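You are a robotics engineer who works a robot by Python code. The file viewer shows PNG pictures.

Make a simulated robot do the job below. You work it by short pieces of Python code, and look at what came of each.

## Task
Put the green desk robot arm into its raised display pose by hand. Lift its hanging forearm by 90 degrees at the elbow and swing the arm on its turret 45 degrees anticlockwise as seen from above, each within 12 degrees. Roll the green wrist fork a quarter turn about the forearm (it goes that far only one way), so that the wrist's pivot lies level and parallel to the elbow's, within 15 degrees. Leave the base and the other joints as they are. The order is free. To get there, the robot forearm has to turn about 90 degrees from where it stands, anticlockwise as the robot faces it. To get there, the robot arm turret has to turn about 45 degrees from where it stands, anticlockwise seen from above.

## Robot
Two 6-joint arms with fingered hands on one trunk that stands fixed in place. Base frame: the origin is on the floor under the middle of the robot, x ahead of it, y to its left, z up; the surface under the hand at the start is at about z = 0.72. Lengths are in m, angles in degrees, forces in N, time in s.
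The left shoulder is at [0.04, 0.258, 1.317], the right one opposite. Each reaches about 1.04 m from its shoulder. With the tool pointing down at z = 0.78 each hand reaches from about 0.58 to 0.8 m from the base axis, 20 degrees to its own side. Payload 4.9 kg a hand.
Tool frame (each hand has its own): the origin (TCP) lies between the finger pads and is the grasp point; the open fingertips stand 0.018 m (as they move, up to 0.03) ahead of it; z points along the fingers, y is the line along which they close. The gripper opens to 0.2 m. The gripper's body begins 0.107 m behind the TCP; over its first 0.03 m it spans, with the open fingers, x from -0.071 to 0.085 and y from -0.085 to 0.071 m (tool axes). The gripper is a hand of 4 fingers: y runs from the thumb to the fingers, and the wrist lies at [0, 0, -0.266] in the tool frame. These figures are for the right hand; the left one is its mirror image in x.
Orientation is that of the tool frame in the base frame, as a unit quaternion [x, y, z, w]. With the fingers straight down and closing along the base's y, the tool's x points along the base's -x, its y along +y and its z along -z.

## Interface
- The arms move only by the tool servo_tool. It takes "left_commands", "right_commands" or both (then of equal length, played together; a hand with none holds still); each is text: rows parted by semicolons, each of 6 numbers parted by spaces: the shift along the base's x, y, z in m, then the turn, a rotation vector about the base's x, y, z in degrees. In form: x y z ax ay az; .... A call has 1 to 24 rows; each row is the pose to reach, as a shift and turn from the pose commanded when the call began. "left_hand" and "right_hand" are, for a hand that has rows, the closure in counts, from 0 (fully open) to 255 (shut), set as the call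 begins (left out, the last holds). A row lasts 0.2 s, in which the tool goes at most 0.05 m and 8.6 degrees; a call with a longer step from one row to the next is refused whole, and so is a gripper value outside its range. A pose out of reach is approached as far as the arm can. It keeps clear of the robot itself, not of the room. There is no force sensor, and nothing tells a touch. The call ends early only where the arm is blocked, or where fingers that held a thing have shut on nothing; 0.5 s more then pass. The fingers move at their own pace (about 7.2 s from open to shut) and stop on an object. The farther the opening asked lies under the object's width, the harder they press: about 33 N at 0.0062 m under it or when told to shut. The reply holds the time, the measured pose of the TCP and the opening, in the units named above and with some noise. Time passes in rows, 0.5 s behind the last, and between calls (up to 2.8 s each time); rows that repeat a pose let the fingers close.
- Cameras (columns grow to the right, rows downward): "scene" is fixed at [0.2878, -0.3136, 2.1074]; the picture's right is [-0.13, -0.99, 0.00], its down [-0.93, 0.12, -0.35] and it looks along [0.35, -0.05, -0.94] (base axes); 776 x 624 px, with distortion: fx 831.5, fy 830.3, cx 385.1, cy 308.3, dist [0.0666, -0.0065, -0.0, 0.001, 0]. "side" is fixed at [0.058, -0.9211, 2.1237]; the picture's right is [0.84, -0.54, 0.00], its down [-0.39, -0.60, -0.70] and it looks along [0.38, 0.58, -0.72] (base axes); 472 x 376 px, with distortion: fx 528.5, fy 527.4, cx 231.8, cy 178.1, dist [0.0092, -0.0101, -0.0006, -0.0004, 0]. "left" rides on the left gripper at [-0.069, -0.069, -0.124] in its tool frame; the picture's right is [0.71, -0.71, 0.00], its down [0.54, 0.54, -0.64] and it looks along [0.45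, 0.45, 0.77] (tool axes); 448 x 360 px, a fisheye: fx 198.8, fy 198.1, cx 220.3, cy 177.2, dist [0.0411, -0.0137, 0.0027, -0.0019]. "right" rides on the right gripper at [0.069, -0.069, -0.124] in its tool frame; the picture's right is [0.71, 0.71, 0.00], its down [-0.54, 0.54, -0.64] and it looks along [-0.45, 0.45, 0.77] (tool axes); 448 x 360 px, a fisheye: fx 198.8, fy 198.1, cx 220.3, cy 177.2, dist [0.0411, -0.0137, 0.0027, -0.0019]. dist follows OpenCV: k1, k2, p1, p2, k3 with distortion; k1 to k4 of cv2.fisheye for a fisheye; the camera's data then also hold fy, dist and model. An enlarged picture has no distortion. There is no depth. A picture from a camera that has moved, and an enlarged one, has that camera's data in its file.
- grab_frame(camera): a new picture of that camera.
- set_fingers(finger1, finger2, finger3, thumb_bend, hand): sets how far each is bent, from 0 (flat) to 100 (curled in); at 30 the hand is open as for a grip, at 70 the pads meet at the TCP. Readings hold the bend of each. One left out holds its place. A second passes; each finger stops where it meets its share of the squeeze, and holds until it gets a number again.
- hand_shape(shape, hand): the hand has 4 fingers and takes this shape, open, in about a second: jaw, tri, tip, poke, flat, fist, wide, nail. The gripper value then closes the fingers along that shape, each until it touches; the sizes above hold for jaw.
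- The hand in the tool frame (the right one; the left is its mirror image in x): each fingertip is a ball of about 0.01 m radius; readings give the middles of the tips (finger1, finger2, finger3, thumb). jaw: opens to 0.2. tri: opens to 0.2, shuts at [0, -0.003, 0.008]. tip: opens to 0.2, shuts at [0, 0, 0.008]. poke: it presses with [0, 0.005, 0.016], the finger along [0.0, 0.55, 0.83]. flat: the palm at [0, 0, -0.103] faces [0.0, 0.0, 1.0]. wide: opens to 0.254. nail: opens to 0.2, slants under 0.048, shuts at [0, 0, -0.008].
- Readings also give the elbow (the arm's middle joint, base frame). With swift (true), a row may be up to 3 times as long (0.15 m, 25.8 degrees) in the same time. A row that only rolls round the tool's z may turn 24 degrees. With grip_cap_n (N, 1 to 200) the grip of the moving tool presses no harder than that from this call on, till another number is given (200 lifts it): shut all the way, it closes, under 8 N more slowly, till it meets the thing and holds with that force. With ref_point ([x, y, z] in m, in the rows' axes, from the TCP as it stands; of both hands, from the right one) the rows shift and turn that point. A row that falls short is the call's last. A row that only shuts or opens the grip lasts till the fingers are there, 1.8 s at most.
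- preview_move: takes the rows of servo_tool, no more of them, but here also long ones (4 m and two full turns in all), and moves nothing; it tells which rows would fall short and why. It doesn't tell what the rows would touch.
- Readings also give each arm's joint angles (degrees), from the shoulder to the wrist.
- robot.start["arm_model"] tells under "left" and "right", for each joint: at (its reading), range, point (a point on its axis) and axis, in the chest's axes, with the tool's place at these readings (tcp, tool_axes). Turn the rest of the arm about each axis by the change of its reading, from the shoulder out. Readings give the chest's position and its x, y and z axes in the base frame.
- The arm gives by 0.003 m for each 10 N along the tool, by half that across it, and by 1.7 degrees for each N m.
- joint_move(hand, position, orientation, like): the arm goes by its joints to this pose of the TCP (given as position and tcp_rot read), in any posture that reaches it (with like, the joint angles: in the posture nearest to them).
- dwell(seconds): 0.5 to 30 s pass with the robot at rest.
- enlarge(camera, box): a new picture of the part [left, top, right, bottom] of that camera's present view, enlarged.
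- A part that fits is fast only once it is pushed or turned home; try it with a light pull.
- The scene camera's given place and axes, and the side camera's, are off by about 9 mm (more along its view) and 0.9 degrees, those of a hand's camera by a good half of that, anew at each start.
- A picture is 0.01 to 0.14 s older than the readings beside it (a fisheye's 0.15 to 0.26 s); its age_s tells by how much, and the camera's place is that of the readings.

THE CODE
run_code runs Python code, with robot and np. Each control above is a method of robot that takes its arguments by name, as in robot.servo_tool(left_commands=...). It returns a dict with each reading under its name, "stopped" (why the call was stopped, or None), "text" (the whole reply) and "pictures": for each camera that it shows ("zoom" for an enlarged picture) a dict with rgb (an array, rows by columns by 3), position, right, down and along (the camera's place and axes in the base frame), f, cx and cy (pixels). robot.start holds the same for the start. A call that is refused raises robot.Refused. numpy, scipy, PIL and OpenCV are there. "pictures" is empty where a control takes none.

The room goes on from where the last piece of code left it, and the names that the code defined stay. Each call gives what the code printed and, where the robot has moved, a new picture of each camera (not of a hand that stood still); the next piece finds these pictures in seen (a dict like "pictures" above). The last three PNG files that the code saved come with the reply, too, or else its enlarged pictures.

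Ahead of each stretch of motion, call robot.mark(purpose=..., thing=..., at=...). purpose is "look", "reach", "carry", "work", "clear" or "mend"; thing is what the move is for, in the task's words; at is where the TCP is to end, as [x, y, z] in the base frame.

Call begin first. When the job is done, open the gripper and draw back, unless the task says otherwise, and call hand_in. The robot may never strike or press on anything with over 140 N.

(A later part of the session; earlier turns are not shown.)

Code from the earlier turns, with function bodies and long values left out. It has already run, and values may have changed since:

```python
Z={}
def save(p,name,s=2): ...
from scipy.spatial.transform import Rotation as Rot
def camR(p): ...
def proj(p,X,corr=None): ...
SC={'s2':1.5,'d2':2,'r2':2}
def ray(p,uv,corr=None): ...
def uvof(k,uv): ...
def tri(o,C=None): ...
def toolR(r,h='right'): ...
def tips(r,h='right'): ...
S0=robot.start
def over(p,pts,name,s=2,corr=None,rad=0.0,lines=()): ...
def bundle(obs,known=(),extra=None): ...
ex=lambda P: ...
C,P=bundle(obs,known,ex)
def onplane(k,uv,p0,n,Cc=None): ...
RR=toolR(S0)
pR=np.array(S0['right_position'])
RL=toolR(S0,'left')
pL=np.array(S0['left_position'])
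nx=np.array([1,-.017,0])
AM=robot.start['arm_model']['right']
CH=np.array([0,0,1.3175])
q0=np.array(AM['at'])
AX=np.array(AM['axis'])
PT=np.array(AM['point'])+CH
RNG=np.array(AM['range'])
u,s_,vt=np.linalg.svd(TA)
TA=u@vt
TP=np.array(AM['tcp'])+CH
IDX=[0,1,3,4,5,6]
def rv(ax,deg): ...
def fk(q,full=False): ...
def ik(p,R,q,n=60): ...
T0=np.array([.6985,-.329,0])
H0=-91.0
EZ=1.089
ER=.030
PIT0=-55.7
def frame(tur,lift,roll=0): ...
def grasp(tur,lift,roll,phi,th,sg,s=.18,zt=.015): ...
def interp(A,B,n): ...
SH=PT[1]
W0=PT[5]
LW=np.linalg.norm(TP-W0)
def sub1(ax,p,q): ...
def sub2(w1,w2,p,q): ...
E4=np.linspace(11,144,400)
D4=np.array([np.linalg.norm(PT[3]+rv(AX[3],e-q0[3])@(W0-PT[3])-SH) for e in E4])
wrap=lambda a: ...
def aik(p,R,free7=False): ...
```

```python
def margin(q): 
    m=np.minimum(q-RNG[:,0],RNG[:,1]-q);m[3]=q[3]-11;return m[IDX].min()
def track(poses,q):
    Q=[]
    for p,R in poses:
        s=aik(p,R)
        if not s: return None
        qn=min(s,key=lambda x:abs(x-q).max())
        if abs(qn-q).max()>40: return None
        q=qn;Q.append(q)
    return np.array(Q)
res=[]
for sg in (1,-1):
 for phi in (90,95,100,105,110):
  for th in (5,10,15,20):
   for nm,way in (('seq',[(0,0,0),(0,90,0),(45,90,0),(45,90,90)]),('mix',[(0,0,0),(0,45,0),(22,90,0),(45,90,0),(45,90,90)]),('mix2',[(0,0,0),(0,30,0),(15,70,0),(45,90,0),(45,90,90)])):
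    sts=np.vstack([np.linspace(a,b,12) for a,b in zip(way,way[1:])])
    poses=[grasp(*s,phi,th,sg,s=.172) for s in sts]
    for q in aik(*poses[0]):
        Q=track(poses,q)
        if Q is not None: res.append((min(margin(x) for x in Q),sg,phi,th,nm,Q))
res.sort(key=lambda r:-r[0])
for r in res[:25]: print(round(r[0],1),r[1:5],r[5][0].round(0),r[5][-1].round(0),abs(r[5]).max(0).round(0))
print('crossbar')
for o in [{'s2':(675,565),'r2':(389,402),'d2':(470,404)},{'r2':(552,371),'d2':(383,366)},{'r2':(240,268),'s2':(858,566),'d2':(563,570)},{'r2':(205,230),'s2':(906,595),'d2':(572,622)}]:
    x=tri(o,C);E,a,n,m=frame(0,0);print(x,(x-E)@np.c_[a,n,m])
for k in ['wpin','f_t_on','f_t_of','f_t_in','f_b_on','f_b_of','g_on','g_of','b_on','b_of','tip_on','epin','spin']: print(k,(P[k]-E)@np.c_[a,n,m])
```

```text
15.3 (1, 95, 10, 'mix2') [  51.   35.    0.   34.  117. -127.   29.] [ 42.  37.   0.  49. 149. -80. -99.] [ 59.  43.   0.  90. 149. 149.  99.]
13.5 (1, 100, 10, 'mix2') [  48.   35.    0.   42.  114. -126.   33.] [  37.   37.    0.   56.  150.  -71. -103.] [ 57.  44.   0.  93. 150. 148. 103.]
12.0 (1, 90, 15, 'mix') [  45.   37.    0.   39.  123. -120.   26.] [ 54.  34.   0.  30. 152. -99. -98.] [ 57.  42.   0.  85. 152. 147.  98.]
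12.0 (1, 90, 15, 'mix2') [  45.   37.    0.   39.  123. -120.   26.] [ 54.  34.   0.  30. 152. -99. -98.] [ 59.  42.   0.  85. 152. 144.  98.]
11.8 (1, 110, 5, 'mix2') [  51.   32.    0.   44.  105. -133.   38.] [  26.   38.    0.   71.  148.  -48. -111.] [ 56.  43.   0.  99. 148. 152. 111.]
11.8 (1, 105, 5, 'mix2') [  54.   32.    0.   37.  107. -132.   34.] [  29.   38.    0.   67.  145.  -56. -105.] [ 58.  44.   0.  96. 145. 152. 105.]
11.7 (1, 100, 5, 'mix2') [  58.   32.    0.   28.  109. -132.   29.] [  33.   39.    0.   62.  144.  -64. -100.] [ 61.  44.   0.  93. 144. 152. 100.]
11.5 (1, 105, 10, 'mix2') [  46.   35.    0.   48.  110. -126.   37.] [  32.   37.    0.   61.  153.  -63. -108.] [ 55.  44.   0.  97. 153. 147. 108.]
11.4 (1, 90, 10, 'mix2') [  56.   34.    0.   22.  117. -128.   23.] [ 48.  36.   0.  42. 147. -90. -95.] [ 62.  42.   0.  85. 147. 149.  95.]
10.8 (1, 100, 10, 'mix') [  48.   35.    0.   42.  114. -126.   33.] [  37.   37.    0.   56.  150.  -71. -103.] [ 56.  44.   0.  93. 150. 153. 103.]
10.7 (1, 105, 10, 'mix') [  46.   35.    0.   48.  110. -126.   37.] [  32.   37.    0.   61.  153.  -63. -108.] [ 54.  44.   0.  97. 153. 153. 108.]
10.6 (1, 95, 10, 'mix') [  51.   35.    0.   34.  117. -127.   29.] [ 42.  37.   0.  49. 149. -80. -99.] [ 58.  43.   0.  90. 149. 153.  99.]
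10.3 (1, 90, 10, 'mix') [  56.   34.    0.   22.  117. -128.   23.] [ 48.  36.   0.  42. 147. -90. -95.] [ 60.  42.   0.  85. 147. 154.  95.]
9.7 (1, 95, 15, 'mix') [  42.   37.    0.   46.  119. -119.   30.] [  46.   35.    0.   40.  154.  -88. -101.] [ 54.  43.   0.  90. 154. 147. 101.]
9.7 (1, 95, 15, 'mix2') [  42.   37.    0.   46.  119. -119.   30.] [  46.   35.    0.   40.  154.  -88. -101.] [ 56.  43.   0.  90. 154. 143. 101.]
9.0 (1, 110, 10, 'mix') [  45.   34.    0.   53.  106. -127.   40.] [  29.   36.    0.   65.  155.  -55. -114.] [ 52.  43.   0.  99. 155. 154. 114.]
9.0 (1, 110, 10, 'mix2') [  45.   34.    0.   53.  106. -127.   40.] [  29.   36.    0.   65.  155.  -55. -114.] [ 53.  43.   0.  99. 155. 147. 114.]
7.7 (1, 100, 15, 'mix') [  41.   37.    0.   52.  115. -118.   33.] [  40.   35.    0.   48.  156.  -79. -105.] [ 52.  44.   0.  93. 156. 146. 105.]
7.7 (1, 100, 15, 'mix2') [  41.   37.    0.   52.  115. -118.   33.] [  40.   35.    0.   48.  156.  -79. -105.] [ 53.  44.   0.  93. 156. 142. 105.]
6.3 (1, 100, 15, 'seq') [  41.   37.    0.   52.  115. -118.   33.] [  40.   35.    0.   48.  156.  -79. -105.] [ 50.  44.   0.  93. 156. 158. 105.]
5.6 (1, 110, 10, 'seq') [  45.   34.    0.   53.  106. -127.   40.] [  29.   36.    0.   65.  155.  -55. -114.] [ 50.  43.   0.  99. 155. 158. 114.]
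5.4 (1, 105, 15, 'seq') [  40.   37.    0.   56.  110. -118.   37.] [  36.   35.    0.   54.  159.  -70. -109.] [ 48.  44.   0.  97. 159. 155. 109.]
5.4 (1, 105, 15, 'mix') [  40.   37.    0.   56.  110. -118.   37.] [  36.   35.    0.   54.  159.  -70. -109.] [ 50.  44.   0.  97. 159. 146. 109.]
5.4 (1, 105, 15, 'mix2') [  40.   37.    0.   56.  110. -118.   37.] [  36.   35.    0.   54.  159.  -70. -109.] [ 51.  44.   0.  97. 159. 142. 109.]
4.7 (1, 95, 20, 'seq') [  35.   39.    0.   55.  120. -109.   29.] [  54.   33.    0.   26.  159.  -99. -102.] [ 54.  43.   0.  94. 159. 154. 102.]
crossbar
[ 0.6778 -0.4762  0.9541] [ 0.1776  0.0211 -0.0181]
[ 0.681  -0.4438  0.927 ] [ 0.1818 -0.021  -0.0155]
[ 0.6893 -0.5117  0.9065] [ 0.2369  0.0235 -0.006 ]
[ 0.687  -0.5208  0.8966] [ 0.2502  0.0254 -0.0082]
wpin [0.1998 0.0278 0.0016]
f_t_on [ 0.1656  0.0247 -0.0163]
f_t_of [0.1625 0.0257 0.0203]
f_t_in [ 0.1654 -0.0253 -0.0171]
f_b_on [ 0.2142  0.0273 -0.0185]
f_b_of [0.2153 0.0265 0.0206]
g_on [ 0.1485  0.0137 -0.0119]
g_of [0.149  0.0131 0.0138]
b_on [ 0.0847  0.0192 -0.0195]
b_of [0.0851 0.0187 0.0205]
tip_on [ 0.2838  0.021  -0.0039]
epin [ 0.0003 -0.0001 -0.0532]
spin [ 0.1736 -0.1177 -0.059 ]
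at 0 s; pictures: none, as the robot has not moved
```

```python
PHI,TH=97,10
Gp,GR=grasp(0,0,0,PHI,TH,1,s=.172);print(Gp,GR,np.array(aik(Gp,GR)))
qs=np.array(S0['right_joint angles'])
def sim(qa,qb,show=False):
    pa=fk(qa)[0];pb=fk(qb)[0];d=(pb-pa);L=np.linalg.norm(d);d/=L;dev=0;zm=9;ln=0;pl=pa
    for t in np.linspace(0,1,21):
        p,R,pts,_=fk(qa+(qb-qa)*t,True);v=p-pa;dev=max(dev,np.linalg.norm(v-d*np.clip(v@d,0,L)));zm=min(zm,p[2]);ln+=np.linalg.norm(p-pl);pl=p
        if show: print(round(t,2),p.round(3),R[:,2].round(2),'elbow',pts[2].round(2),'wrist',pts[4].round(2))
    return round(dev,3),round(min(pa[2],pb[2])-zm,3),round(ln,3)
for p in [Gp-GR[:,2]*.08,[.65,-.54,1.05],[.62,-.56,1.1],[.6,-.58,1.15],[.55,-.6,1.2],[.5,-.6,1.25],[.5,-.6,1.3]]:
    for q in aik(np.array(p),GR): print(np.round(p,3),q.round(0),sim(qs,q))
q=[q for q in aik(np.array([.62,-.56,1.1]),GR) if q[5]<0 and q[1]<90][0];sim(qs,q,True)
```

```text
[ 0.6935 -0.4669  0.9567] [[ 0.0327  0.9822  0.1852]
 [ 0.658  -0.1606  0.7357]
 [ 0.7523  0.0979 -0.6515]] [[  49.5043   34.8182    0.       37.6253  115.4836 -126.4263   30.7649]
 [  49.5043   34.8182    0.       37.6253 -153.9821  126.4244  121.2981]]
[ 0.679 -0.526  1.009] [  58.   39.    0.   30.  119. -136.   33.] (np.float64(0.597), np.float64(0.0), np.float64(1.786))
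[ 0.679 -0.526  1.009] [  58.   39.    0.   30. -163.  136.  112.] (np.float64(0.238), np.float64(0.0), np.float64(0.689))
[ 0.65 -0.54  1.05] [  51.   44.    0.   42.  133. -143.   46.] (np.float64(0.555), np.float64(0.0), np.float64(1.651))
[ 0.65 -0.54  1.05] [  51.   44.    0.   42. -159.  143.  114.] (np.float64(0.187), np.float64(0.0), np.float64(0.562))
[ 0.62 -0.56  1.1 ] [  49.   49.    0.   49.  146. -151.   58.] (np.float64(0.537), np.float64(-0.0), np.float64(1.566))
[ 0.62 -0.56  1.1 ] [  49.   49.    0.   49. -159.  151.  113.] (np.float64(0.157), np.float64(0.0), np.float64(0.475))
[ 0.62 -0.56  1.1 ] [ -59.  131.    0.   49. -126. -105.   -5.] (np.float64(0.316), np.float64(0.0), np.float64(0.825))
[ 0.62 -0.56  1.1 ] [-59. 131.   0.  49. -13. 105. 108.] (np.float64(0.029), np.float64(0.0), np.float64(0.312))
[ 0.6  -0.58  1.15] [  53.   52.    0.   50.  159. -163.   71.] (np.float64(0.532), np.float64(0.0), np.float64(1.534))
[ 0.6  -0.58  1.15] [ -51.  128.    0.   50. -130. -110.    1.] (np.float64(0.314), np.float64(0.0), np.float64(0.825))
[ 0.6  -0.58  1.15] [-51. 128.   0.  50. -21. 110. 110.] (np.float64(0.027), np.float64(0.0), np.float64(0.276))
[ 0.55 -0.6   1.2 ] [ -35.  120.    0.   57. -144. -112.    8.] (np.float64(0.332), np.float64(0.0), np.float64(0.84))
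[ 0.55 -0.6   1.2 ] [-35. 120.   0.  57. -37. 112. 115.] (np.float64(0.028), np.float64(0.0), np.float64(0.229))
[ 0.5  -0.6   1.25] [  41.   71.    0.   65. -141.  162.  116.] (np.float64(0.068), np.float64(0.0), np.float64(0.237))
[ 0.5  -0.6   1.25] [ -12.  109.    0.   65. -160. -117.   23.] (np.float64(0.366), np.float64(0.0), np.float64(0.898))
[ 0.5  -0.6   1.25] [-12. 109.   0.  65. -58. 117. 125.] (np.float64(0.023), np.float64(0.0), np.float64(0.181))
[ 0.5 -0.6  1.3] [ -12.  114.    0.   62. -153. -122.   27.] (np.float64(0.349), np.float64(0.0), np.float64(0.908))
[ 0.5 -0.6  1.3] [-12. 114.   0.  62. -57. 122. 123.] (np.float64(0.019), np.float64(0.0), np.float64(0.174))
0.0 [ 0.405 -0.462  1.291] [-0. -0. -1.] elbow [ 0.02 -0.56  1.53] wrist [ 0.41 -0.46  1.56]
0.05 [ 0.455 -0.432  1.312] [ 0.19  0.21 -0.96] elbow [ 0.02 -0.58  1.51] wrist [ 0.4  -0.49  1.57]
0.1 [ 0.504 -0.408  1.354] [ 0.38  0.41 -0.83] elbow [ 0.02 -0.59  1.49] wrist [ 0.4  -0.52  1.57]
0.15 [ 0.549 -0.397  1.413] [ 0.55  0.56 -0.62] elbow [ 0.02 -0.6   1.47] wrist [ 0.4  -0.55  1.58]
0.2 [ 0.585 -0.407  1.485] [ 0.69  0.63 -0.35] elbow [ 0.02 -0.61  1.45] wrist [ 0.4  -0.57  1.58]
0.25 [ 0.611 -0.442  1.558] [ 0.8   0.6  -0.07] elbow [ 0.03 -0.62  1.43] wrist [ 0.4  -0.6   1.58]
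0.3 [ 0.626 -0.502  1.621] [0.86 0.48 0.19] elbow [ 0.04 -0.62  1.4 ] wrist [ 0.4  -0.63  1.57]
0.35 [ 0.633 -0.581  1.664] [0.88 0.28 0.38] elbow [ 0.04 -0.63  1.38] wrist [ 0.4  -0.66  1.56]
0.4 [ 0.635 -0.671  1.678] [0.88 0.04 0.48] elbow [ 0.05 -0.63  1.36] wrist [ 0.4  -0.68  1.55]
0.45 [ 0.633 -0.76   1.659] [ 0.86 -0.21  0.46] elbow [ 0.07 -0.63  1.34] wrist [ 0.4  -0.7   1.54]
0.5 [ 0.633 -0.837  1.611] [ 0.84 -0.42  0.35] elbow [ 0.08 -0.63  1.32] wrist [ 0.41 -0.73  1.52]
0.55 [ 0.635 -0.891  1.54 ] [ 0.82 -0.55  0.15] elbow [ 0.09 -0.63  1.3 ] wrist [ 0.42 -0.74  1.5 ]
0.6 [ 0.64  -0.917  1.455] [ 0.8  -0.59 -0.08] elbow [ 0.11 -0.63  1.28] wrist [ 0.43 -0.76  1.48]
0.65 [ 0.646 -0.914  1.367] [ 0.78 -0.53 -0.32] elbow [ 0.12 -0.62  1.26] wrist [ 0.44 -0.77  1.45]
0.7 [ 0.652 -0.884  1.287] [ 0.76 -0.38 -0.53] elbow [ 0.14 -0.61  1.25] wrist [ 0.45 -0.78  1.43]
0.75 [ 0.655 -0.835  1.22 ] [ 0.71 -0.17 -0.68] elbow [ 0.16 -0.6   1.23] wrist [ 0.47 -0.79  1.4 ]
0.8 [ 0.653 -0.774  1.171] [ 0.64  0.06 -0.77] elbow [ 0.17 -0.59  1.22] wrist [ 0.48 -0.79  1.38]
0.85 [ 0.647 -0.711  1.139] [ 0.54  0.29 -0.79] elbow [ 0.19 -0.58  1.21] wrist [ 0.5  -0.79  1.35]
0.9 [ 0.638 -0.653  1.12 ] [ 0.42  0.48 -0.77] elbow [ 0.21 -0.57  1.2 ] wrist [ 0.52 -0.78  1.32]
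0.95 [ 0.627 -0.602  1.108] [ 0.3   0.63 -0.71] elbow [ 0.23 -0.56  1.19] wrist [ 0.55 -0.77  1.3 ]
1.0 [ 0.62 -0.56  1.1 ] [ 0.19  0.74 -0.65] elbow [ 0.25 -0.54  1.18] wrist [ 0.57 -0.76  1.27]
at 0 s; pictures: none, as the robot has not moved
```

```python
def hpose(st,phi,psi,s=.175,zt=.015):
    E,a,n,m=frame(*st);h=a*np.cos(np.radians(phi))+np.sin(np.radians(phi))*(-m*np.cos(np.radians(psi))+n*np.sin(np.radians(psi)))
    z=-h;y=np.cross(a,z);y/=np.linalg.norm(y);R=np.c_[np.cross(y,z),y,z];return E+a*s+h*zt,R
for st in [(0,0),(0,22),(0,45),(0,68),(0,90),(22,45),(22,68),(22,90),(45,68),(45,90)]:
    print('state tur,lift',st,' psi -70..130; U+ / D+ / D-  (digit = margin/5)')
    for phi in range(30,131,10):
        rows=['','','']
        for psi in range(-70,131,10):
            s=aik(*hpose(st,phi,psi),True)
            for q in s: q[6]=0
            for i,f in enumerate([lambda q:q[1]>90 and q[5]>0,lambda q:q[1]<=90 and q[5]>0,lambda q:q[1]<=90 and q[5]<0]):
                c=[margin(q) for q in s if f(q)]
                rows[i]+=('|' if psi in(0,90) else '')+(str(min(9,int(max(c)/5))) if c else '.')
        print('%4d'%phi,'    '.join(rows))
```

```text
.....2|22...    4455678|999999974|22...
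 130 .......|.........|.....    4445567|531000133|213..    4445567|899999853|213..
state tur,lift (0, 45)  psi -70..130; U+ / D+ / D-  (digit = margin/5)
  30 .......|.........|.....    .......|.........|.....    .......|.........|.....
  40 .......|.........|.....    .....35|6777640..|.....    .......|.012340..|.....
  50 .......|...000...|.....    ....579|99999861.|.....    .......|.0134563.|.....
  60 .......|.1233220.|.....    ...5899|99999962.|.....    ...0...|..2467863|.....
  70 .......|035554320|.....    ..48999|99999951.|.....    ..32100|..2699974|.....
  80 .......|147775310|.....    .079999|9999974..|1....    .043335|78.999973|1....
  90 .......|244064210|.....    .589999|92.6641.1|0....    .555689|999999963|0....
 100 .......|142.4320.|.....    .789999|50.120..2|.0...    .777999|999999962|.0...
 110 .......|120.210..|.....    4778999|41....032|.....    4778999|999999852|.....
 120 .......|....0....|.....    6667789|632112442|0.1..    6667789|999999742|0.1..
 130 .......|.........|.....    5566677|865556753|211..    5566677|889999753|211..
state tur,lift (0, 68)  psi -70..130; U+ / D+ / D-  (digit = margin/5)
  30 .......|.00000...|.....    ....146|777753...|.....    ....001|23455541.|.....
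  40 ......0|12343321.|.....    ...3689|9999851.0|.....    ......1|234677531|.....
  50 ......2|456653210|.....    ..16999|9999951.0|0....    .......|135789730|0....
  60 .....03|6.9864210|.....    ..58999|9.99950.0|.....    .......|..2999730|.....
  70 .....14|....6421.|.....    .179999|....83...|.0...    .10..02|....9973.|.0...
  80 .....14|....6310.|.....    .489999|....40.2.|.....    .211249|....9973.|.....
  90 .....03|6..0520..|.....    .699999|8..10.12.|.....    .333599|8..99962.|.....
 100 .....02|440.20...|.....    .799999|51...142.|..1..    .545899|99999962.|..1..
 110 ......1|220.0....|.....    3899999|631125641|.....    3667999|999999641|.....
 120 .......|.........|.....    5788999|865568754|210..    5788999|999998754|210..
 130 .......|.........|.....    6777788|888776665|4322.    6777788|888776665|4322.
state tur,lift (0, 90)  psi -70..130; U+ / D+ / D-  (digit = margin/5)
  30 ...0133|43332110.|.....    ..46899|98631....|.....    ..12345|5677530..|.....
  40 ...0245|55543210.|.....    .168999|99852....|.....    ..01234|6789851..|.....
  50 ...1368|9875320..|.....    .479999|99962.0..|.....    ...0012|4899962..|.....
  60 ...147.|...6420..|.....    .59999.|...61.2..|.....    .......|...9962..|.....
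  70 ...138.|...731...|.....    .69999.|...4..2..|.....    .....6.|...9962..|.....
  80 ...036.|...220...|.....    179999.|...0.22..|.....    1...29.|...9962..|.....
  90 ....14.|....0....|.....    389999.|....1541.|.....    200149.|..999741.|.....
 100 ....024|640......|.....    4999999|510248642|0....    3223699|999998642|0....
 110 .....12|210......|.....    5999999|744576555|31...    4335899|999986555|31...
 120 .......|.........|.....    6999999|988765444|442..    5556999|998765444|442..
 130 .......|.........|.....    6888998|876654444|4441.    6667998|876654444|4441.
state tur,lift (22, 45)  psi -70..130; U+ / D+ / D-  (digit = margin/5)
  30 .......|.........|.....    .......|.........|.....    .......|.........|.....
  40 .......|.........|.....    .......|.........|.....    .......|.........|.....
  50 .......|.........|.....    .......|.........|.....    .......|.........|.....
  60 .......|.........|.....    .......|.........|.....    .......|.........|.....
  70 .......|.........|.....    .....25|677751...|.....    ......0|246752...|.....
  80 .......|..0010...|.....    ....579|999962...|.....    ......0|2589985..|.....
  90 .......|.022210..|.....    ...6899|999962...|.....    ...0..0|48999996.|.....
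 100 .......|0233210..|.....    ..69999|999741..3|.....    ..310..|899999976|.....
 110 .......|123210...|.....    .589999|34431..14|5....    .544346|999999976|5....
 120 .......|111......|.....    4778994|......036|65...    4777999|999999986|65...
 130 .......|.........|.....    6677895|1....1357|764..    6677899|999999987|764..
state tur,lift (22, 68)  psi -70..130; U+ / D+ / D-  (digit = margin/5)
  30 .......|.........|.....    .......|.........|.....    .......|.........|.....
  40 .......|.........|.....    .......|.........|.....    .......|.........|.....
  50 .......|.........|.....    .......|..01.....|.....    .......|..01.....|.....
  60 .......|..0110...|.....    ......3|57862....|.....    ......2|4688764..|.....
  70 .......|.122210..|.....    .....58|999840.11|.....    .....02|469999751|.....
  80 .......|1343210..|.....    ....589|999840.14|0....    ......1|489999754|0....
  90 .......|244321...|.....    ...4899|99963..24|4....    ......1|599999864|4....
 100 ......0|2443.0...|.....    ..27999|99630.045|44...    ..1....|899999975|44...
 110 ......0|2330.....|.....    ..69999|.00...256|552..    ..21101|999999986|552..
 120 ......0|111......|.....    .489999|2....2476|655..    .443469|999999876|655..
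 130 .......|.........|.....    3788999|632235766|5554.    3666899|999998766|5554.
state tur,lift (22, 90)  psi -70..130; U+ / D+ / D-  (digit = margin/5)
  30 .......|.........|.....    .......|.........|.....    .......|.........|.....
  40 .......|..000....|.....    .......|110...1..|.....    .......|1455443..|.....
  50 .......|121100...|.....    ......5|7642..123|.....    ......5|689875323|.....
  60 ......0|232210...|.....    .....68|99740.121|2....    .....34|689996421|2....
  70 ......2|444310...|.....    ....589|99951.131|12...    ....024|699998531|12...
  80 .....02|455320...|.....    ...3899|99940.242|22...    .....13|699999742|22...
  90 .....02|455.20...|.....    ...6999|9962..364|333..    ......2|799999864|333..
 100 .....02|4540.....|.....    ..28999|941..0476|554..    .......|899999876|554..
 110 ......1|3321.....|.....    ..59999|4...03665|5442.    ..0...0|999999765|5442.
 120 ......0|110......|.....    .179999|921135655|4444.    .121127|999998655|4444.
 130 .......|.........|.....    .489999|975566554|43331    .433359|999976554|43331
state tur,lift (45, 68)  psi -70..130; U+ / D+ / D-  (digit = margin/5)
  30 .......|.........|.....    .......|.........|.....    .......|.........|.....
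  40 .......|.........|.....    .......|.........|.....    .......|.........|.....
  50 .......|.........|.....    .......|.........|.....    .......|.........|.....
  60 .......|.........|.....    .......|.........|.....    .......|.........|.....
  70 .......|.........|.....    .......|.........|.....    .......|.........|.....
  80 .......|.........|.....    .......|..441....|.....    .......|..45543..|.....
  90 .......|..000....|.....    ......0|57862..13|.....    ......0|578999874|.....
 100 .......|.0110....|.....    .....37|99963..14|62...    .....02|599999987|62...
 110 .......|.1110....|.....    ....489|99952..14|653..    .....03|699999987|653..
 120 .......|.010.....|.....    ...5899|99630..25|6554.    ......3|899999987|6554.
 130 .......|.00......|.....    .058999|951...136|55444    .010..1|999999876|55444
state tur,lift (45, 90)  psi -70..130; U+ / D+ / D-  (digit = margin/5)
  30 .......|.........|.....    .......|.........|.....    .......|.........|.....
  40 .......|.........|.....    .......|.........|.....    .......|.........|.....
  50 .......|.........|.....    .......|.........|.....    .......|.........|.....
  60 .......|.........|.....    .......|...0..02.|.....    .......|...34543.|.....
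  70 .......|..00.....|.....    .......|.4530..35|4....    .......|.47898765|4....
  80 .......|.0110....|.....    .......|58852..26|65...    .......|589999876|65...
  90 .......|.1110....|.....    ......5|99962..26|654..    ......3|589999987|654..
 100 .......|01211....|.....    .....58|99962..36|5544.    .....02|599999986|5544.
 110 .......|01110....|.....    ....379|99940.036|54431    ......1|599999976|54431
 120 .......|0110.....|.....    ....699|9961..145|44333    ......0|399999875|44333
 130 .......|.0.......|.....    ...5899|990..0355|44333    .......|099998765|44333
at 0 s; pictures: none, as the robot has not moved
```

```python
Z['r8']=robot.enlarge(camera='right',box=[10,0,170,130])['pictures']['zoom'];save(Z['r8'],'a.png',2)
Z['s8']=robot.enlarge(camera='scene',box=[520,220,776,624])['pictures']['zoom'];save(Z['s8'],'b.png',1.5)
SC.update(r8=2,s8=1.5,s0=1)
for uv in [(776,245),(620,5),(700,365),(545,268),(670,260),(148,0),(385,624)]: print(uv,onplane('s0',uv,[0,0,.72],[0,0,1]))
```

```text
(776, 245) [ 0.845  -1.0746  0.72  ]
(620, 5) [ 1.4024 -0.9199  0.72  ]
(700, 365) [ 0.6438 -0.8856  0.72  ]
(545, 268) [ 0.8548 -0.6623  0.72  ]
(670, 260) [ 0.841  -0.8843  0.72  ]
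(148, 0) [1.5417 0.023  0.72  ]
(385, 624) [ 0.3026 -0.303   0.72  ]
at 0 s; pictures: a.png, b.png
```

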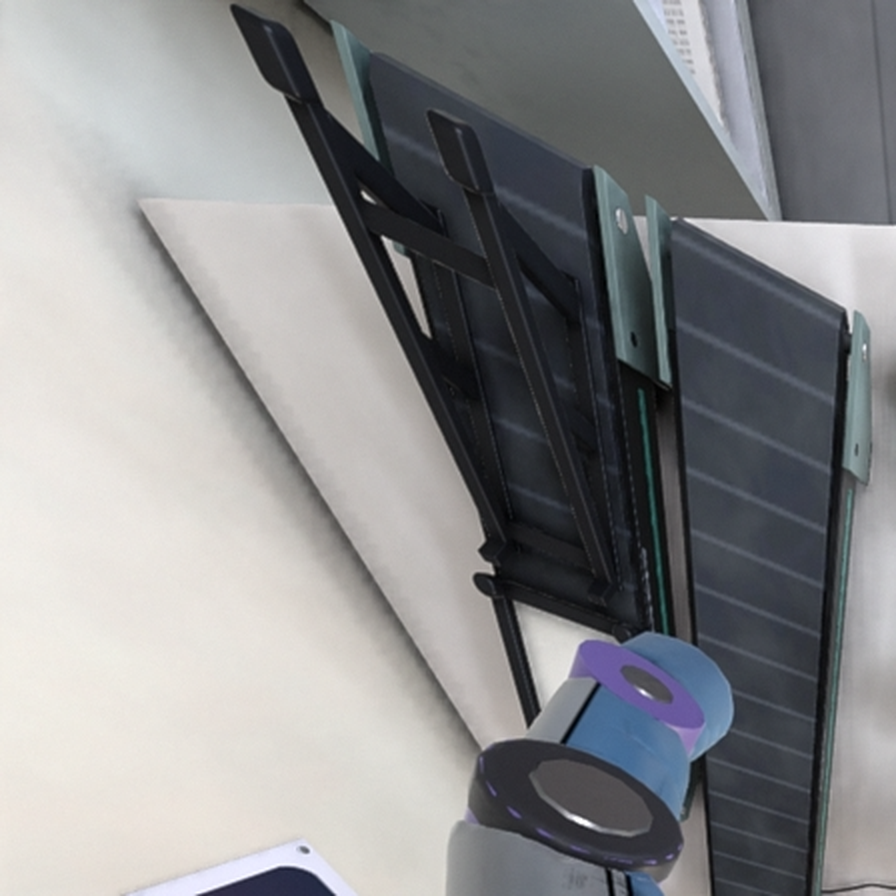

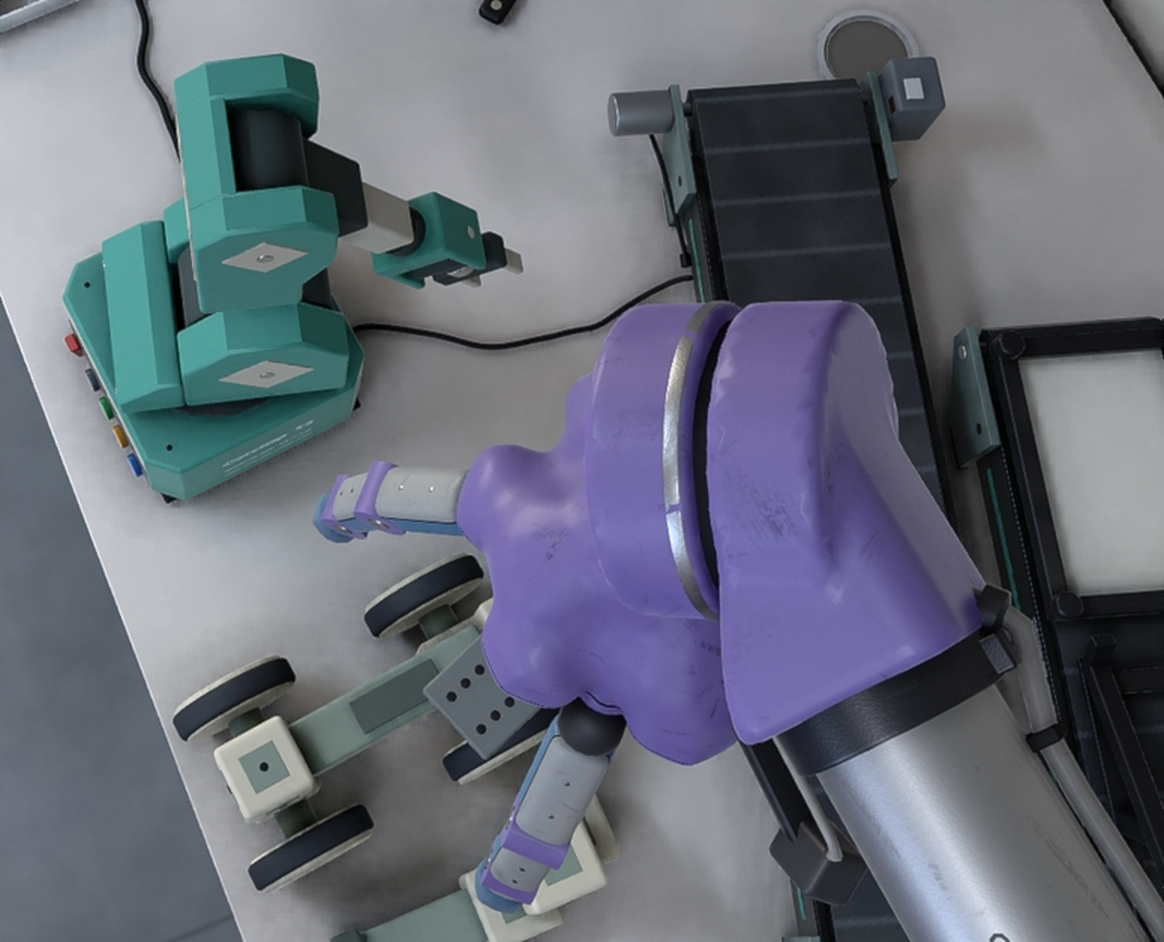

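```python
from scipy.optimize import minimize
def boxd(X,c,h,R=np.eye(3)):
    d=np.abs((X-c)@R)-h;return np.linalg.norm(np.maximum(d,0),axis=1)+np.minimum(d.max(1),0)
def deskboxes(tur,lift,roll=0):
    E,a,n,m=frame(tur,lift);Ra=np.c_[a,n,m];_,_,n2,m2=frame(tur,lift,roll);Rf=np.c_[a,n2,m2];z=np.array([0,0,1.]);Rt=np.c_[np.cross(m,z),m,z]
    return {'elbow':(E-z*.022,np.array([.04,.054,.068]),Rt),'turret':(E-z*.21-Rt[:,0]*.02,np.array([.075,.06,.06]),Rt),
      'base':(T0+z*.767,np.array([.085,.085,.047]),rv(z,20)),'black':(E+a*.05,np.array([.036,.02,.02]),Ra),'grey':(E+a*.125,np.array([.04,.014,.014]),Ra),
      'fork':(E+a*.19,np.array([.026,.027,.0195]),Rf),'grip':(E+a*.25,np.array([.035,.025,.014]),Rf)}
ROOM={'rover':(np.array([.44,-.47,.85]),np.array([.07,.08,.125]),np.eye(3)),'rover2':(np.array([.28,-.47,.85]),np.array([.07,.1,.125]),np.eye(3)),
 'stand':(np.array([.3,-1.0,.9]),np.array([.35,.16,.2]),np.eye(3)),'wall':(np.array([.5,-1.5,1]),np.array([2,.45,2]),np.eye(3)),'table':(np.array([.8,-.6,.5]),np.array([.9,.6,.33]),np.eye(3)),'trunk':(np.array([0,0,1.2]),np.array([.17,.2,.6]),np.eye(3))}
def spheres(q):
    p,R,pts,_=fk(q,True);S=[];r=[]
    for t in np.linspace(0,1,6): S.append(pts[2]+(pts[4]-pts[2])*t);r.append(.07)
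    for v,rr in [((0,0,-.19),.065),((.069,-.069,-.135),.03)]: S.append(p+R@v);r.append(rr)
    for d in ((1,0),(0,1),(-1,0),(0,-1)):
        for rad,z,rr in ((.055,-.125,.03),(.093,-.058,.012),(.06,-.02,.012)): S.append(p+R@[d[0]*rad,d[1]*rad,z]);r.append(rr)
    for y in(-.045,.045): S.append(p+R@[0,y,.018]);r.append(.012)
    return np.array(S),np.array(r)
def clear(q,obst):
    S,r=spheres(q);return min(((boxd(S,*b)-r).min(),k) for k,b in obst.items())
OB={**ROOM,**deskboxes(0,0)}
def seg(qa,qb,n=13):
    Q=np.linspace(qa,qb,n);F=[fk(q) for q in Q];Pp=np.array([f[0] for f in F])
    L=np.linalg.norm(np.diff(Pp,axis=0),axis=1).sum();A=sum(np.arccos(np.clip((np.trace(a[1].T@b[1])-1)/2,-1,1)) for a,b in zip(F,F[1:]))
    d=Pp[-1]-Pp[0];l=np.linalg.norm(d);d/=l;v=Pp-Pp[0];dev=np.linalg.norm(v-np.clip(v@d,0,l)[:,None]*d,axis=1).max()
    return L,A,dev,min(Pp[0,2],Pp[-1,2])-Pp[:,2].min(),min(clear(q,OB)[0] for q in Q)
PRE=Gp-GR[:,2]*.085
qpre=[q for q in aik(PRE,GR) if q[5]<0 and q[1]<90][0];print(qpre,clear(qpre,OB))
def cost(v):
    q=np.zeros(7);q[IDX]=v;c=0
    for a,b in((qs,q),(q,qpre)):
        L,A,dev,sink,cl=seg(a,b);c+=L+.15*A+20*max(0,dev-.16)+20*max(0,sink-.02)+20*max(0,.06-cl)
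    return c+max(0,8-abs(q[5]))*.05+max(0,8-abs(q[1]-90))*.05+max(0,8-margin(q))*.05
import time;t=time.time();out=[]
for v0 in ([0,110,90,100,10,-50],[20,70,90,100,-10,0],[20,70,90,-60,10,150],[-20,120,90,20,-10,60],[30,45,80,60,-10,60]):
    s=minimize(cost,np.array(v0,float),method='Nelder-Mead',options=dict(maxfev=260,initial_simplex=np.vstack([v0,np.array(v0)+np.eye(6)*20])))
    q=np.zeros(7);q[IDX]=s.x;out.append((s.fun,q));print(round(s.fun,3),q.round(0),np.round(seg(qs,q),3),np.round(seg(q,qpre),3),round(time.time()-t))
```

```text
[  58.2624   39.3153    0.       29.0113  119.0178 -136.1616   33.2379] (np.float64(0.04792802639809311), 'fork')
2.119 [  6.  61.   0. 122.  60.  -8.   3.] [0.572 2.876 0.159 0.018 0.075] [0.569 2.032 0.154 0.    0.048] 3
2.095 [ 11.  59.   0. 129.  52. -39.  26.] [0.6   2.872 0.16  0.017 0.075] [0.537 1.903 0.137 0.    0.048] 6
2.847 [ 54.  27.   0.  90. -14. -49. 146.] [0.738 3.752 0.16  0.    0.106] [0.678 2.996 0.158 0.    0.039] 9
2.087 [ 12.  60.   0. 128.  54. -37.  67.] [0.603 2.92  0.16  0.016 0.113] [0.545 1.734 0.143 0.    0.048] 12
2.096 [ 13.  62.   0. 134.  57. -50.  70.] [0.612 2.927 0.16  0.017 0.128] [0.553 1.669 0.141 0.    0.048] 15
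at 0 s; pictures: none, as the robot has not moved
```

```python
def cost(v):
    q=np.zeros(7);q[IDX]=v;c=0
    for a,b in((qs,q),(q,qpre)):
        L,A,dev,sink,cl=seg(a,b);c+=L+.15*A+20*max(0,dev-.17)+20*max(0,sink-.02)+20*max(0,.07-cl)
    return c+max(0,8-abs(q[5]))*.05+max(0,8-abs(q[1]-90))*.05+max(0,8-margin(q))*.05
PRE=Gp-GR[:,2]*.10+np.array([-.01,0,.03])
qpre=[q for q in aik(PRE,GR) if q[5]<0 and q[1]<90][0];print(PRE,qpre,clear(qpre,OB))
out=[]
for v0 in ([12,60,128,54,-37,67],[-10,120,110,60,-10,0],[-20,120,100,30,10,0],[0,100,120,60,-30,30]):
    s=minimize(cost,np.array(v0,float),method='Nelder-Mead',options=dict(maxfev=500,initial_simplex=np.vstack([v0,np.array(v0)+np.eye(6)*10])))
    q=np.zeros(7);q[IDX]=s.x;out.append((s.fun,q));print(round(s.fun,3),q.round(0),np.round(seg(qs,q),3),np.round(seg(q,qpre),3))
qv=min(out,key=lambda o:o[0])[1]
sim(qs,qv,True);sim(qv,qpre,True)
```

```text
[ 0.665  -0.5405  1.0518] [  56.7553   41.922     0.       35.6891  127.8118 -142.9682   43.1119] (np.float64(0.08507793851330221), 'fork')
1.787 [  9.  73.   0. 128.  69. -34.  63.] [0.611 2.872 0.17  0.014 0.105] [0.508 1.584 0.134 0.    0.07 ]
1.792 [ 12.  69.   0. 123.  69. -27.  51.] [0.619 2.907 0.17  0.012 0.112] [0.493 1.625 0.132 0.    0.071]
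1.858 [  2.  70.   0. 121.  57.   8.   5.] [0.54  2.807 0.16  0.02  0.093] [0.572 2.173 0.159 0.    0.07 ]
1.791 [ 10.  71.   0. 124.  74. -23.  47.] [0.612 2.893 0.165 0.013 0.118] [0.505 1.599 0.134 0.    0.07 ]
0.0 [ 0.405 -0.462  1.291] [-0. -0. -1.] elbow [ 0.02 -0.56  1.53] wrist [ 0.41 -0.46  1.56]
0.05 [ 0.42  -0.426  1.28 ] [ 0.05  0.14 -0.99] elbow [ 0.02 -0.57  1.52] wrist [ 0.41 -0.46  1.54]
0.1 [ 0.434 -0.388  1.276] [ 0.09  0.29 -0.95] elbow [ 0.03 -0.58  1.51] wrist [ 0.41 -0.46  1.53]
0.15 [ 0.447 -0.351  1.279] [ 0.13  0.43 -0.89] elbow [ 0.03 -0.59  1.49] wrist [ 0.41 -0.47  1.52]
0.2 [ 0.459 -0.316  1.288] [ 0.17  0.57 -0.81] elbow [ 0.04 -0.6   1.48] wrist [ 0.41 -0.47  1.5 ]
0.25 [ 0.472 -0.284  1.304] [ 0.22  0.68 -0.7 ] elbow [ 0.04 -0.6   1.46] wrist [ 0.41 -0.47  1.49]
0.3 [ 0.484 -0.258  1.324] [ 0.26  0.78 -0.57] elbow [ 0.04 -0.61  1.45] wrist [ 0.42 -0.46  1.48]
0.35 [ 0.497 -0.238  1.347] [ 0.3   0.84 -0.44] elbow [ 0.05 -0.61  1.43] wrist [ 0.42 -0.46  1.46]
0.4 [ 0.511 -0.226  1.372] [ 0.35  0.89 -0.3 ] elbow [ 0.05 -0.62  1.42] wrist [ 0.42 -0.46  1.45]
0.45 [ 0.526 -0.22   1.395] [ 0.41  0.9  -0.17] elbow [ 0.06 -0.62  1.4 ] wrist [ 0.42 -0.46  1.44]
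0.5 [ 0.542 -0.22   1.416] [ 0.47  0.88 -0.04] elbow [ 0.06 -0.63  1.38] wrist [ 0.42 -0.46  1.43]
0.55 [ 0.559 -0.227  1.433] [0.53 0.85 0.06] elbow [ 0.06 -0.63  1.37] wrist [ 0.42 -0.45  1.42]
0.6 [ 0.576 -0.238  1.443] [0.6  0.79 0.14] elbow [ 0.07 -0.63  1.35] wrist [ 0.42 -0.45  1.41]
0.65 [ 0.593 -0.251  1.446] [0.66 0.72 0.19] elbow [ 0.07 -0.63  1.33] wrist [ 0.42 -0.44  1.4 ]
0.7 [ 0.609 -0.265  1.442] [0.73 0.65 0.21] elbow [ 0.07 -0.63  1.32] wrist [ 0.42 -0.44  1.39]
0.75 [ 0.624 -0.278  1.43 ] [0.79 0.58 0.2 ] elbow [ 0.08 -0.63  1.3 ] wrist [ 0.42 -0.43  1.38]
0.8 [ 0.636 -0.289  1.411] [0.83 0.53 0.17] elbow [ 0.08 -0.63  1.28] wrist [ 0.41 -0.43  1.37]
0.85 [ 0.644 -0.295  1.386] [0.87 0.48 0.11] elbow [ 0.08 -0.63  1.27] wrist [ 0.41 -0.42  1.36]
0.9 [ 0.648 -0.296  1.356] [0.89 0.45 0.03] elbow [ 0.09 -0.62  1.25] wrist [ 0.41 -0.42  1.35]
0.95 [ 0.647 -0.292  1.324] [ 0.89  0.45 -0.07] elbow [ 0.09 -0.62  1.23] wrist [ 0.41 -0.41  1.34]
1.0 [ 0.64  -0.282  1.291] [ 0.87  0.46 -0.16] elbow [ 0.09 -0.62  1.22] wrist [ 0.41 -0.4   1.33]
0.0 [ 0.64  -0.282  1.291] [ 0.87  0.46 -0.16] elbow [ 0.09 -0.62  1.22] wrist [ 0.41 -0.4   1.33]
0.05 [ 0.665 -0.327  1.284] [ 0.9   0.39 -0.21] elbow [ 0.1  -0.61  1.21] wrist [ 0.43 -0.43  1.34]
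0.1 [ 0.684 -0.37   1.276] [ 0.91  0.32 -0.26] elbow [ 0.1  -0.61  1.2 ] wrist [ 0.44 -0.45  1.35]
0.15 [ 0.699 -0.411  1.266] [ 0.91  0.26 -0.31] elbow [ 0.11 -0.61  1.2 ] wrist [ 0.46 -0.48  1.35]
0.2 [ 0.71  -0.449  1.255] [ 0.9   0.22 -0.37] elbow [ 0.12 -0.6   1.19] wrist [ 0.47 -0.51  1.35]
0.25 [ 0.717 -0.483  1.242] [ 0.89  0.18 -0.43] elbow [ 0.13 -0.6   1.18] wrist [ 0.48 -0.53  1.35]
0.3 [ 0.722 -0.513  1.227] [ 0.86  0.17 -0.48] elbow [ 0.14 -0.59  1.18] wrist [ 0.49 -0.56  1.36]
0.35 [ 0.723 -0.539  1.212] [ 0.83  0.16 -0.54] elbow [ 0.15 -0.59  1.18] wrist [ 0.5  -0.58  1.35]
0.4 [ 0.723 -0.56   1.195] [ 0.79  0.17 -0.59] elbow [ 0.16 -0.58  1.17] wrist [ 0.51 -0.6   1.35]
0.45 [ 0.721 -0.576  1.179] [ 0.75  0.19 -0.63] elbow [ 0.17 -0.58  1.17] wrist [ 0.52 -0.63  1.35]
0.5 [ 0.717 -0.589  1.163] [ 0.71  0.22 -0.67] elbow [ 0.18 -0.57  1.17] wrist [ 0.53 -0.65  1.34]
0.55 [ 0.713 -0.597  1.147] [ 0.66  0.26 -0.7 ] elbow [ 0.19 -0.57  1.17] wrist [ 0.54 -0.67  1.33]
0.6 [ 0.708 -0.601  1.132] [ 0.62  0.31 -0.72] elbow [ 0.2  -0.56  1.17] wrist [ 0.54 -0.68  1.32]
0.65 [ 0.703 -0.601  1.118] [ 0.57  0.36 -0.74] elbow [ 0.21 -0.56  1.17] wrist [ 0.55 -0.7   1.31]
0.7 [ 0.698 -0.599  1.105] [ 0.51  0.42 -0.75] elbow [ 0.22 -0.55  1.17] wrist [ 0.56 -0.71  1.3 ]
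0.75 [ 0.692 -0.594  1.093] [ 0.46  0.48 -0.75] elbow [ 0.23 -0.54  1.17] wrist [ 0.57 -0.72  1.29]
0.8 [ 0.686 -0.587  1.082] [ 0.41  0.54 -0.74] elbow [ 0.25 -0.54  1.17] wrist [ 0.58 -0.73  1.28]
0.85 [ 0.681 -0.577  1.073] [ 0.35  0.59 -0.72] elbow [ 0.26 -0.53  1.18] wrist [ 0.59 -0.73  1.27]
0.9 [ 0.675 -0.566  1.065] [ 0.3   0.65 -0.7 ] elbow [ 0.27 -0.52  1.18] wrist [ 0.6  -0.74  1.25]
0.95 [ 0.67  -0.554  1.058] [ 0.24  0.69 -0.68] elbow [ 0.28 -0.51  1.19] wrist [ 0.61 -0.74  1.24]
1.0 [ 0.665 -0.541  1.052] [ 0.19  0.74 -0.65] elbow [ 0.29 -0.51  1.19] wrist [ 0.62 -0.74  1.22]
at 0 s; pictures: none, as the robot has not moved
```

```python
robot.mark(purpose='reach',thing='green wrist fork',at=[float(x) for x in Gp.round(3)])
r=robot.hand_shape(shape='poke',hand='right');print(r['text'])
Z['d9']=robot.enlarge(camera='side',box=[180,205,335,330])['pictures']['zoom'];save(Z['d9'],'a.png',2);SC['d9']=2
```

```text
clock: 1.6
left_position: [0.3287, 0.3635, 1.2901]
left_tcp_rot: [-0.001, 1.0, -0.001, 0.0]
left_finger_gap: 0.1998
left_shape: jaw
left_bend: [30.0, 30.0, 30.0, 30.0]
left_fingertips: [[-0.1095, 0.0002, 0.0088], [-0.0001, 0.1096, 0.0082], [0.1098, 0.0, 0.0082], [0.0007, -0.1107, 0.0075]]
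left_joint angles: [24.0, 133.8, 0.0, 129.4, -73.4, 102.6, -94.6]
left_elbow: [-0.0346, 0.5306, 1.5656]
right_position: [0.4055, -0.461, 1.292]
right_tcp_rot: [0.255, 0.967, 0.0, 0.0]
right_finger_gap: 0.0
right_shape: poke
right_bend: [75.0, 75.0, 75.0, 85.0]
right_fingertips: [[0.0314, -0.0004, -0.0374], [0.0, 0.0328, -0.0349], [-0.033, 0.0003, -0.0352], [-0.0006, 0.0045, 0.0064]]
right_joint angles: [13.9, 125.3, 0.0, 112.8, -87.9, 109.9, 102.5]
right_elbow: [0.0165, -0.5629, 1.5351]
chest position: [0.0004, 0.0005, 1.3173]
chest axes: [[1.0, 0.0, 0.0], [0.0, 1.0, 0.0], [0.0, 0.0, 1.0]]
at 2 s; pictures: scene, right, side, a.png
```

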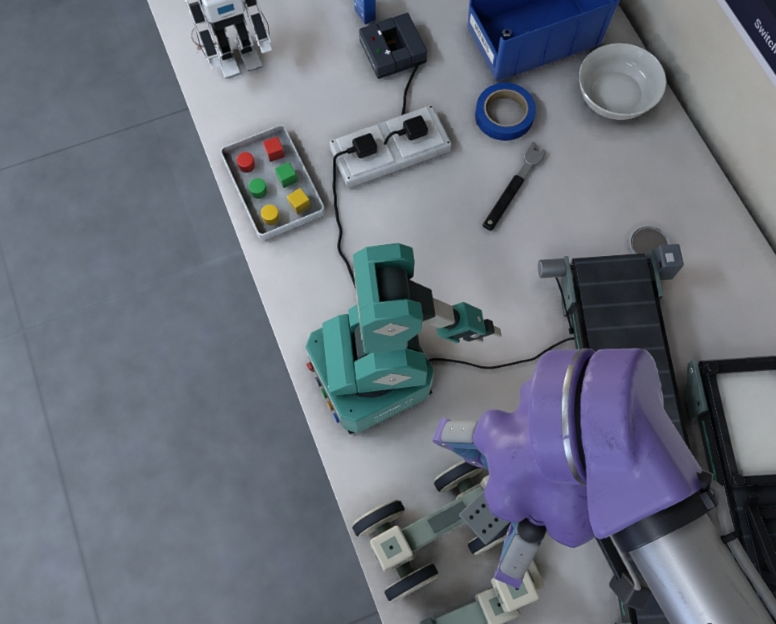

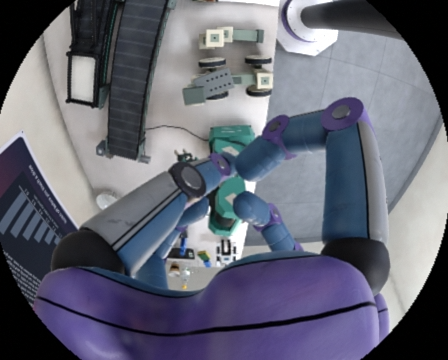

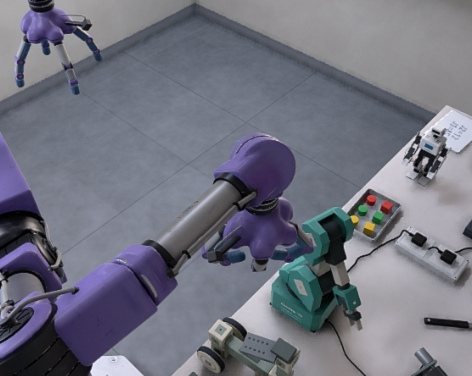

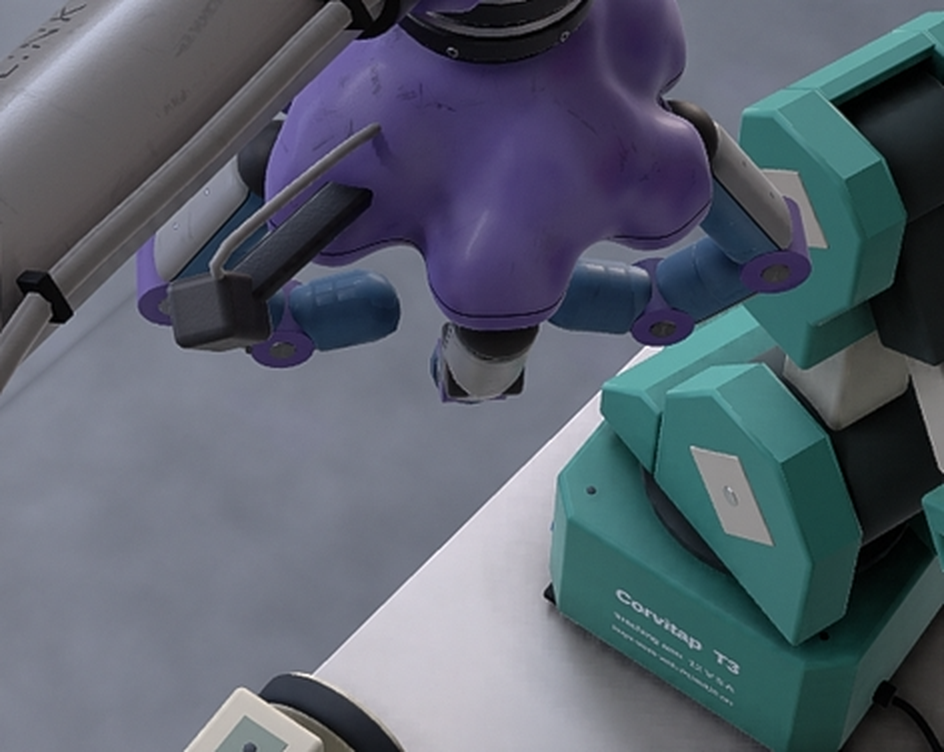

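```python
def show(r):
    print('stopped',r['stopped'],'t',r['clock'])
    for k in r:
        if k.startswith('right_'): print(' ',k,r[k])
    ex=[l for l in r['text'].split('\n') if not l.startswith(('left_','right_','chest','clock'))]
    if ex: print(ex)
r=robot.set_fingers(finger2=52,thumb_bend=52,hand='right');show(r)
def cost(v):
    q=np.zeros(7);q[IDX]=v
    L,A,dev,sink,cl=seg(qs,q);c=L+.15*A+20*max(0,dev-.175)+20*max(0,sink-.025)+20*max(0,.12-cl)
    L,A,dev,sink,cl=seg(q,qpre);c+=L+.15*A+20*max(0,.075-cl)
    return c+max(0,18+q[5])*.05+max(0,q[1]-75)*.05+max(0,10-margin(q))*.05
v0=qv[IDX];s=minimize(cost,v0,method='Nelder-Mead',options=dict(maxfev=700,initial_simplex=np.vstack([v0,v0+np.eye(6)*8])))
qv=np.zeros(7);qv[IDX]=s.x;print(qv,np.round(seg(qs,qv),3),np.round(seg(qv,qpre),3),fk(qv))
```

```text
stopped None t 2.9
  right_position [0.4055, -0.461, 1.2919]
  right_tcp_rot [0.255, 0.967, 0.0, 0.0]
  right_finger_gap 0.0681
  right_shape fingers
  right_bend [75.0, 73.0, 75.0, 33.0]
  right_fingertips [[0.0334, 0.0001, -0.0373], [-0.0004, 0.0284, -0.0233], [-0.034, 0.0001, -0.0378], [-0.0006, -0.0509, 0.0161]]
  right_joint angles [13.9, 125.3, 0.0, 112.8, -87.9, 109.9, 102.5]
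  right_elbow [0.0165, -0.5629, 1.5351]
[  8.0034  71.31     0.     124.5913  65.0676 -18.3201  59.0615] [0.582 2.829 0.158 0.014 0.12 ] [0.53  1.743 0.144 0.    0.075] (array([ 0.6545, -0.2934,  1.3247]), array([[-0.4107,  0.2672,  0.8718],
       [ 0.6885, -0.536 ,  0.4886],
       [ 0.5978,  0.8008,  0.0362]]))
at 3 s; pictures: scene, right, side
```

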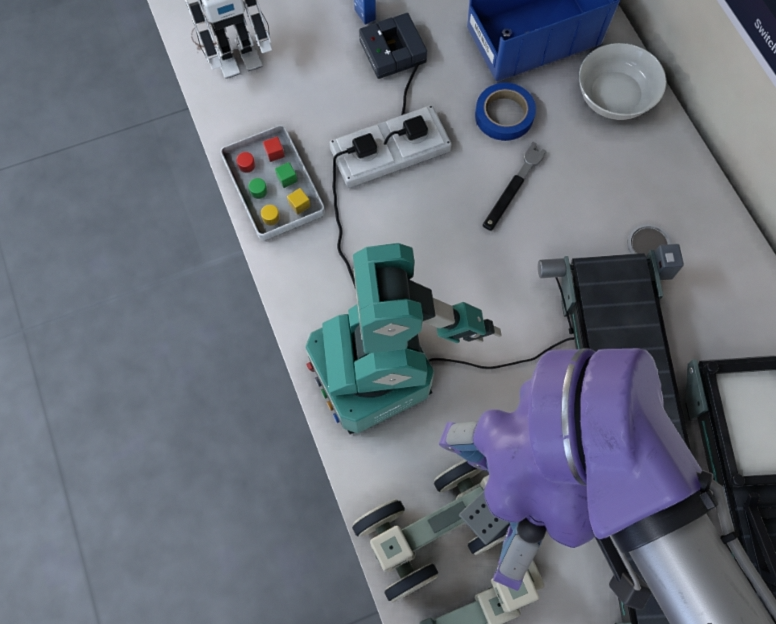

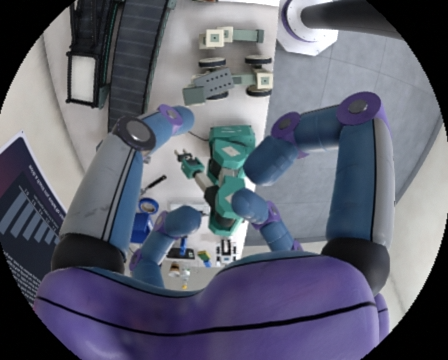

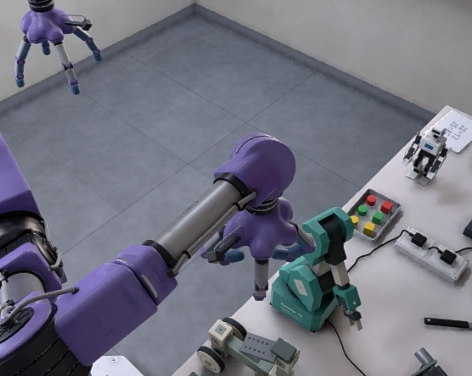

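```python
pv,Rv=fk(qv)
try:
    r=robot.joint_move(hand='right',position=[float(x) for x in pv],orientation=[float(x) for x in Rot.from_matrix(Rv).as_quat()],like=[float(x) for x in qv]);show(r)
except robot.Refused as e: print('refused',e)
```

```text
stopped None t 9.7
  right_position [0.6537, -0.2933, 1.3242]
  right_tcp_rot [0.521, 0.458, 0.705, 0.149]
  right_finger_gap 0.0647
  right_shape fingers
  right_bend [75.0, 52.0, 75.0, 52.0]
  right_fingertips [[0.0334, 0.0001, -0.0373], [0.0001, 0.0551, 0.0077], [-0.034, 0.0001, -0.0378], [-0.0008, -0.054, 0.008]]
  right_joint angles [-8.7, 108.8, 0.0, 124.6, 109.1, 23.7, 17.0]
  right_elbow [0.0911, -0.6103, 1.4332]
at 10 s; pictures: scene, right, side
```

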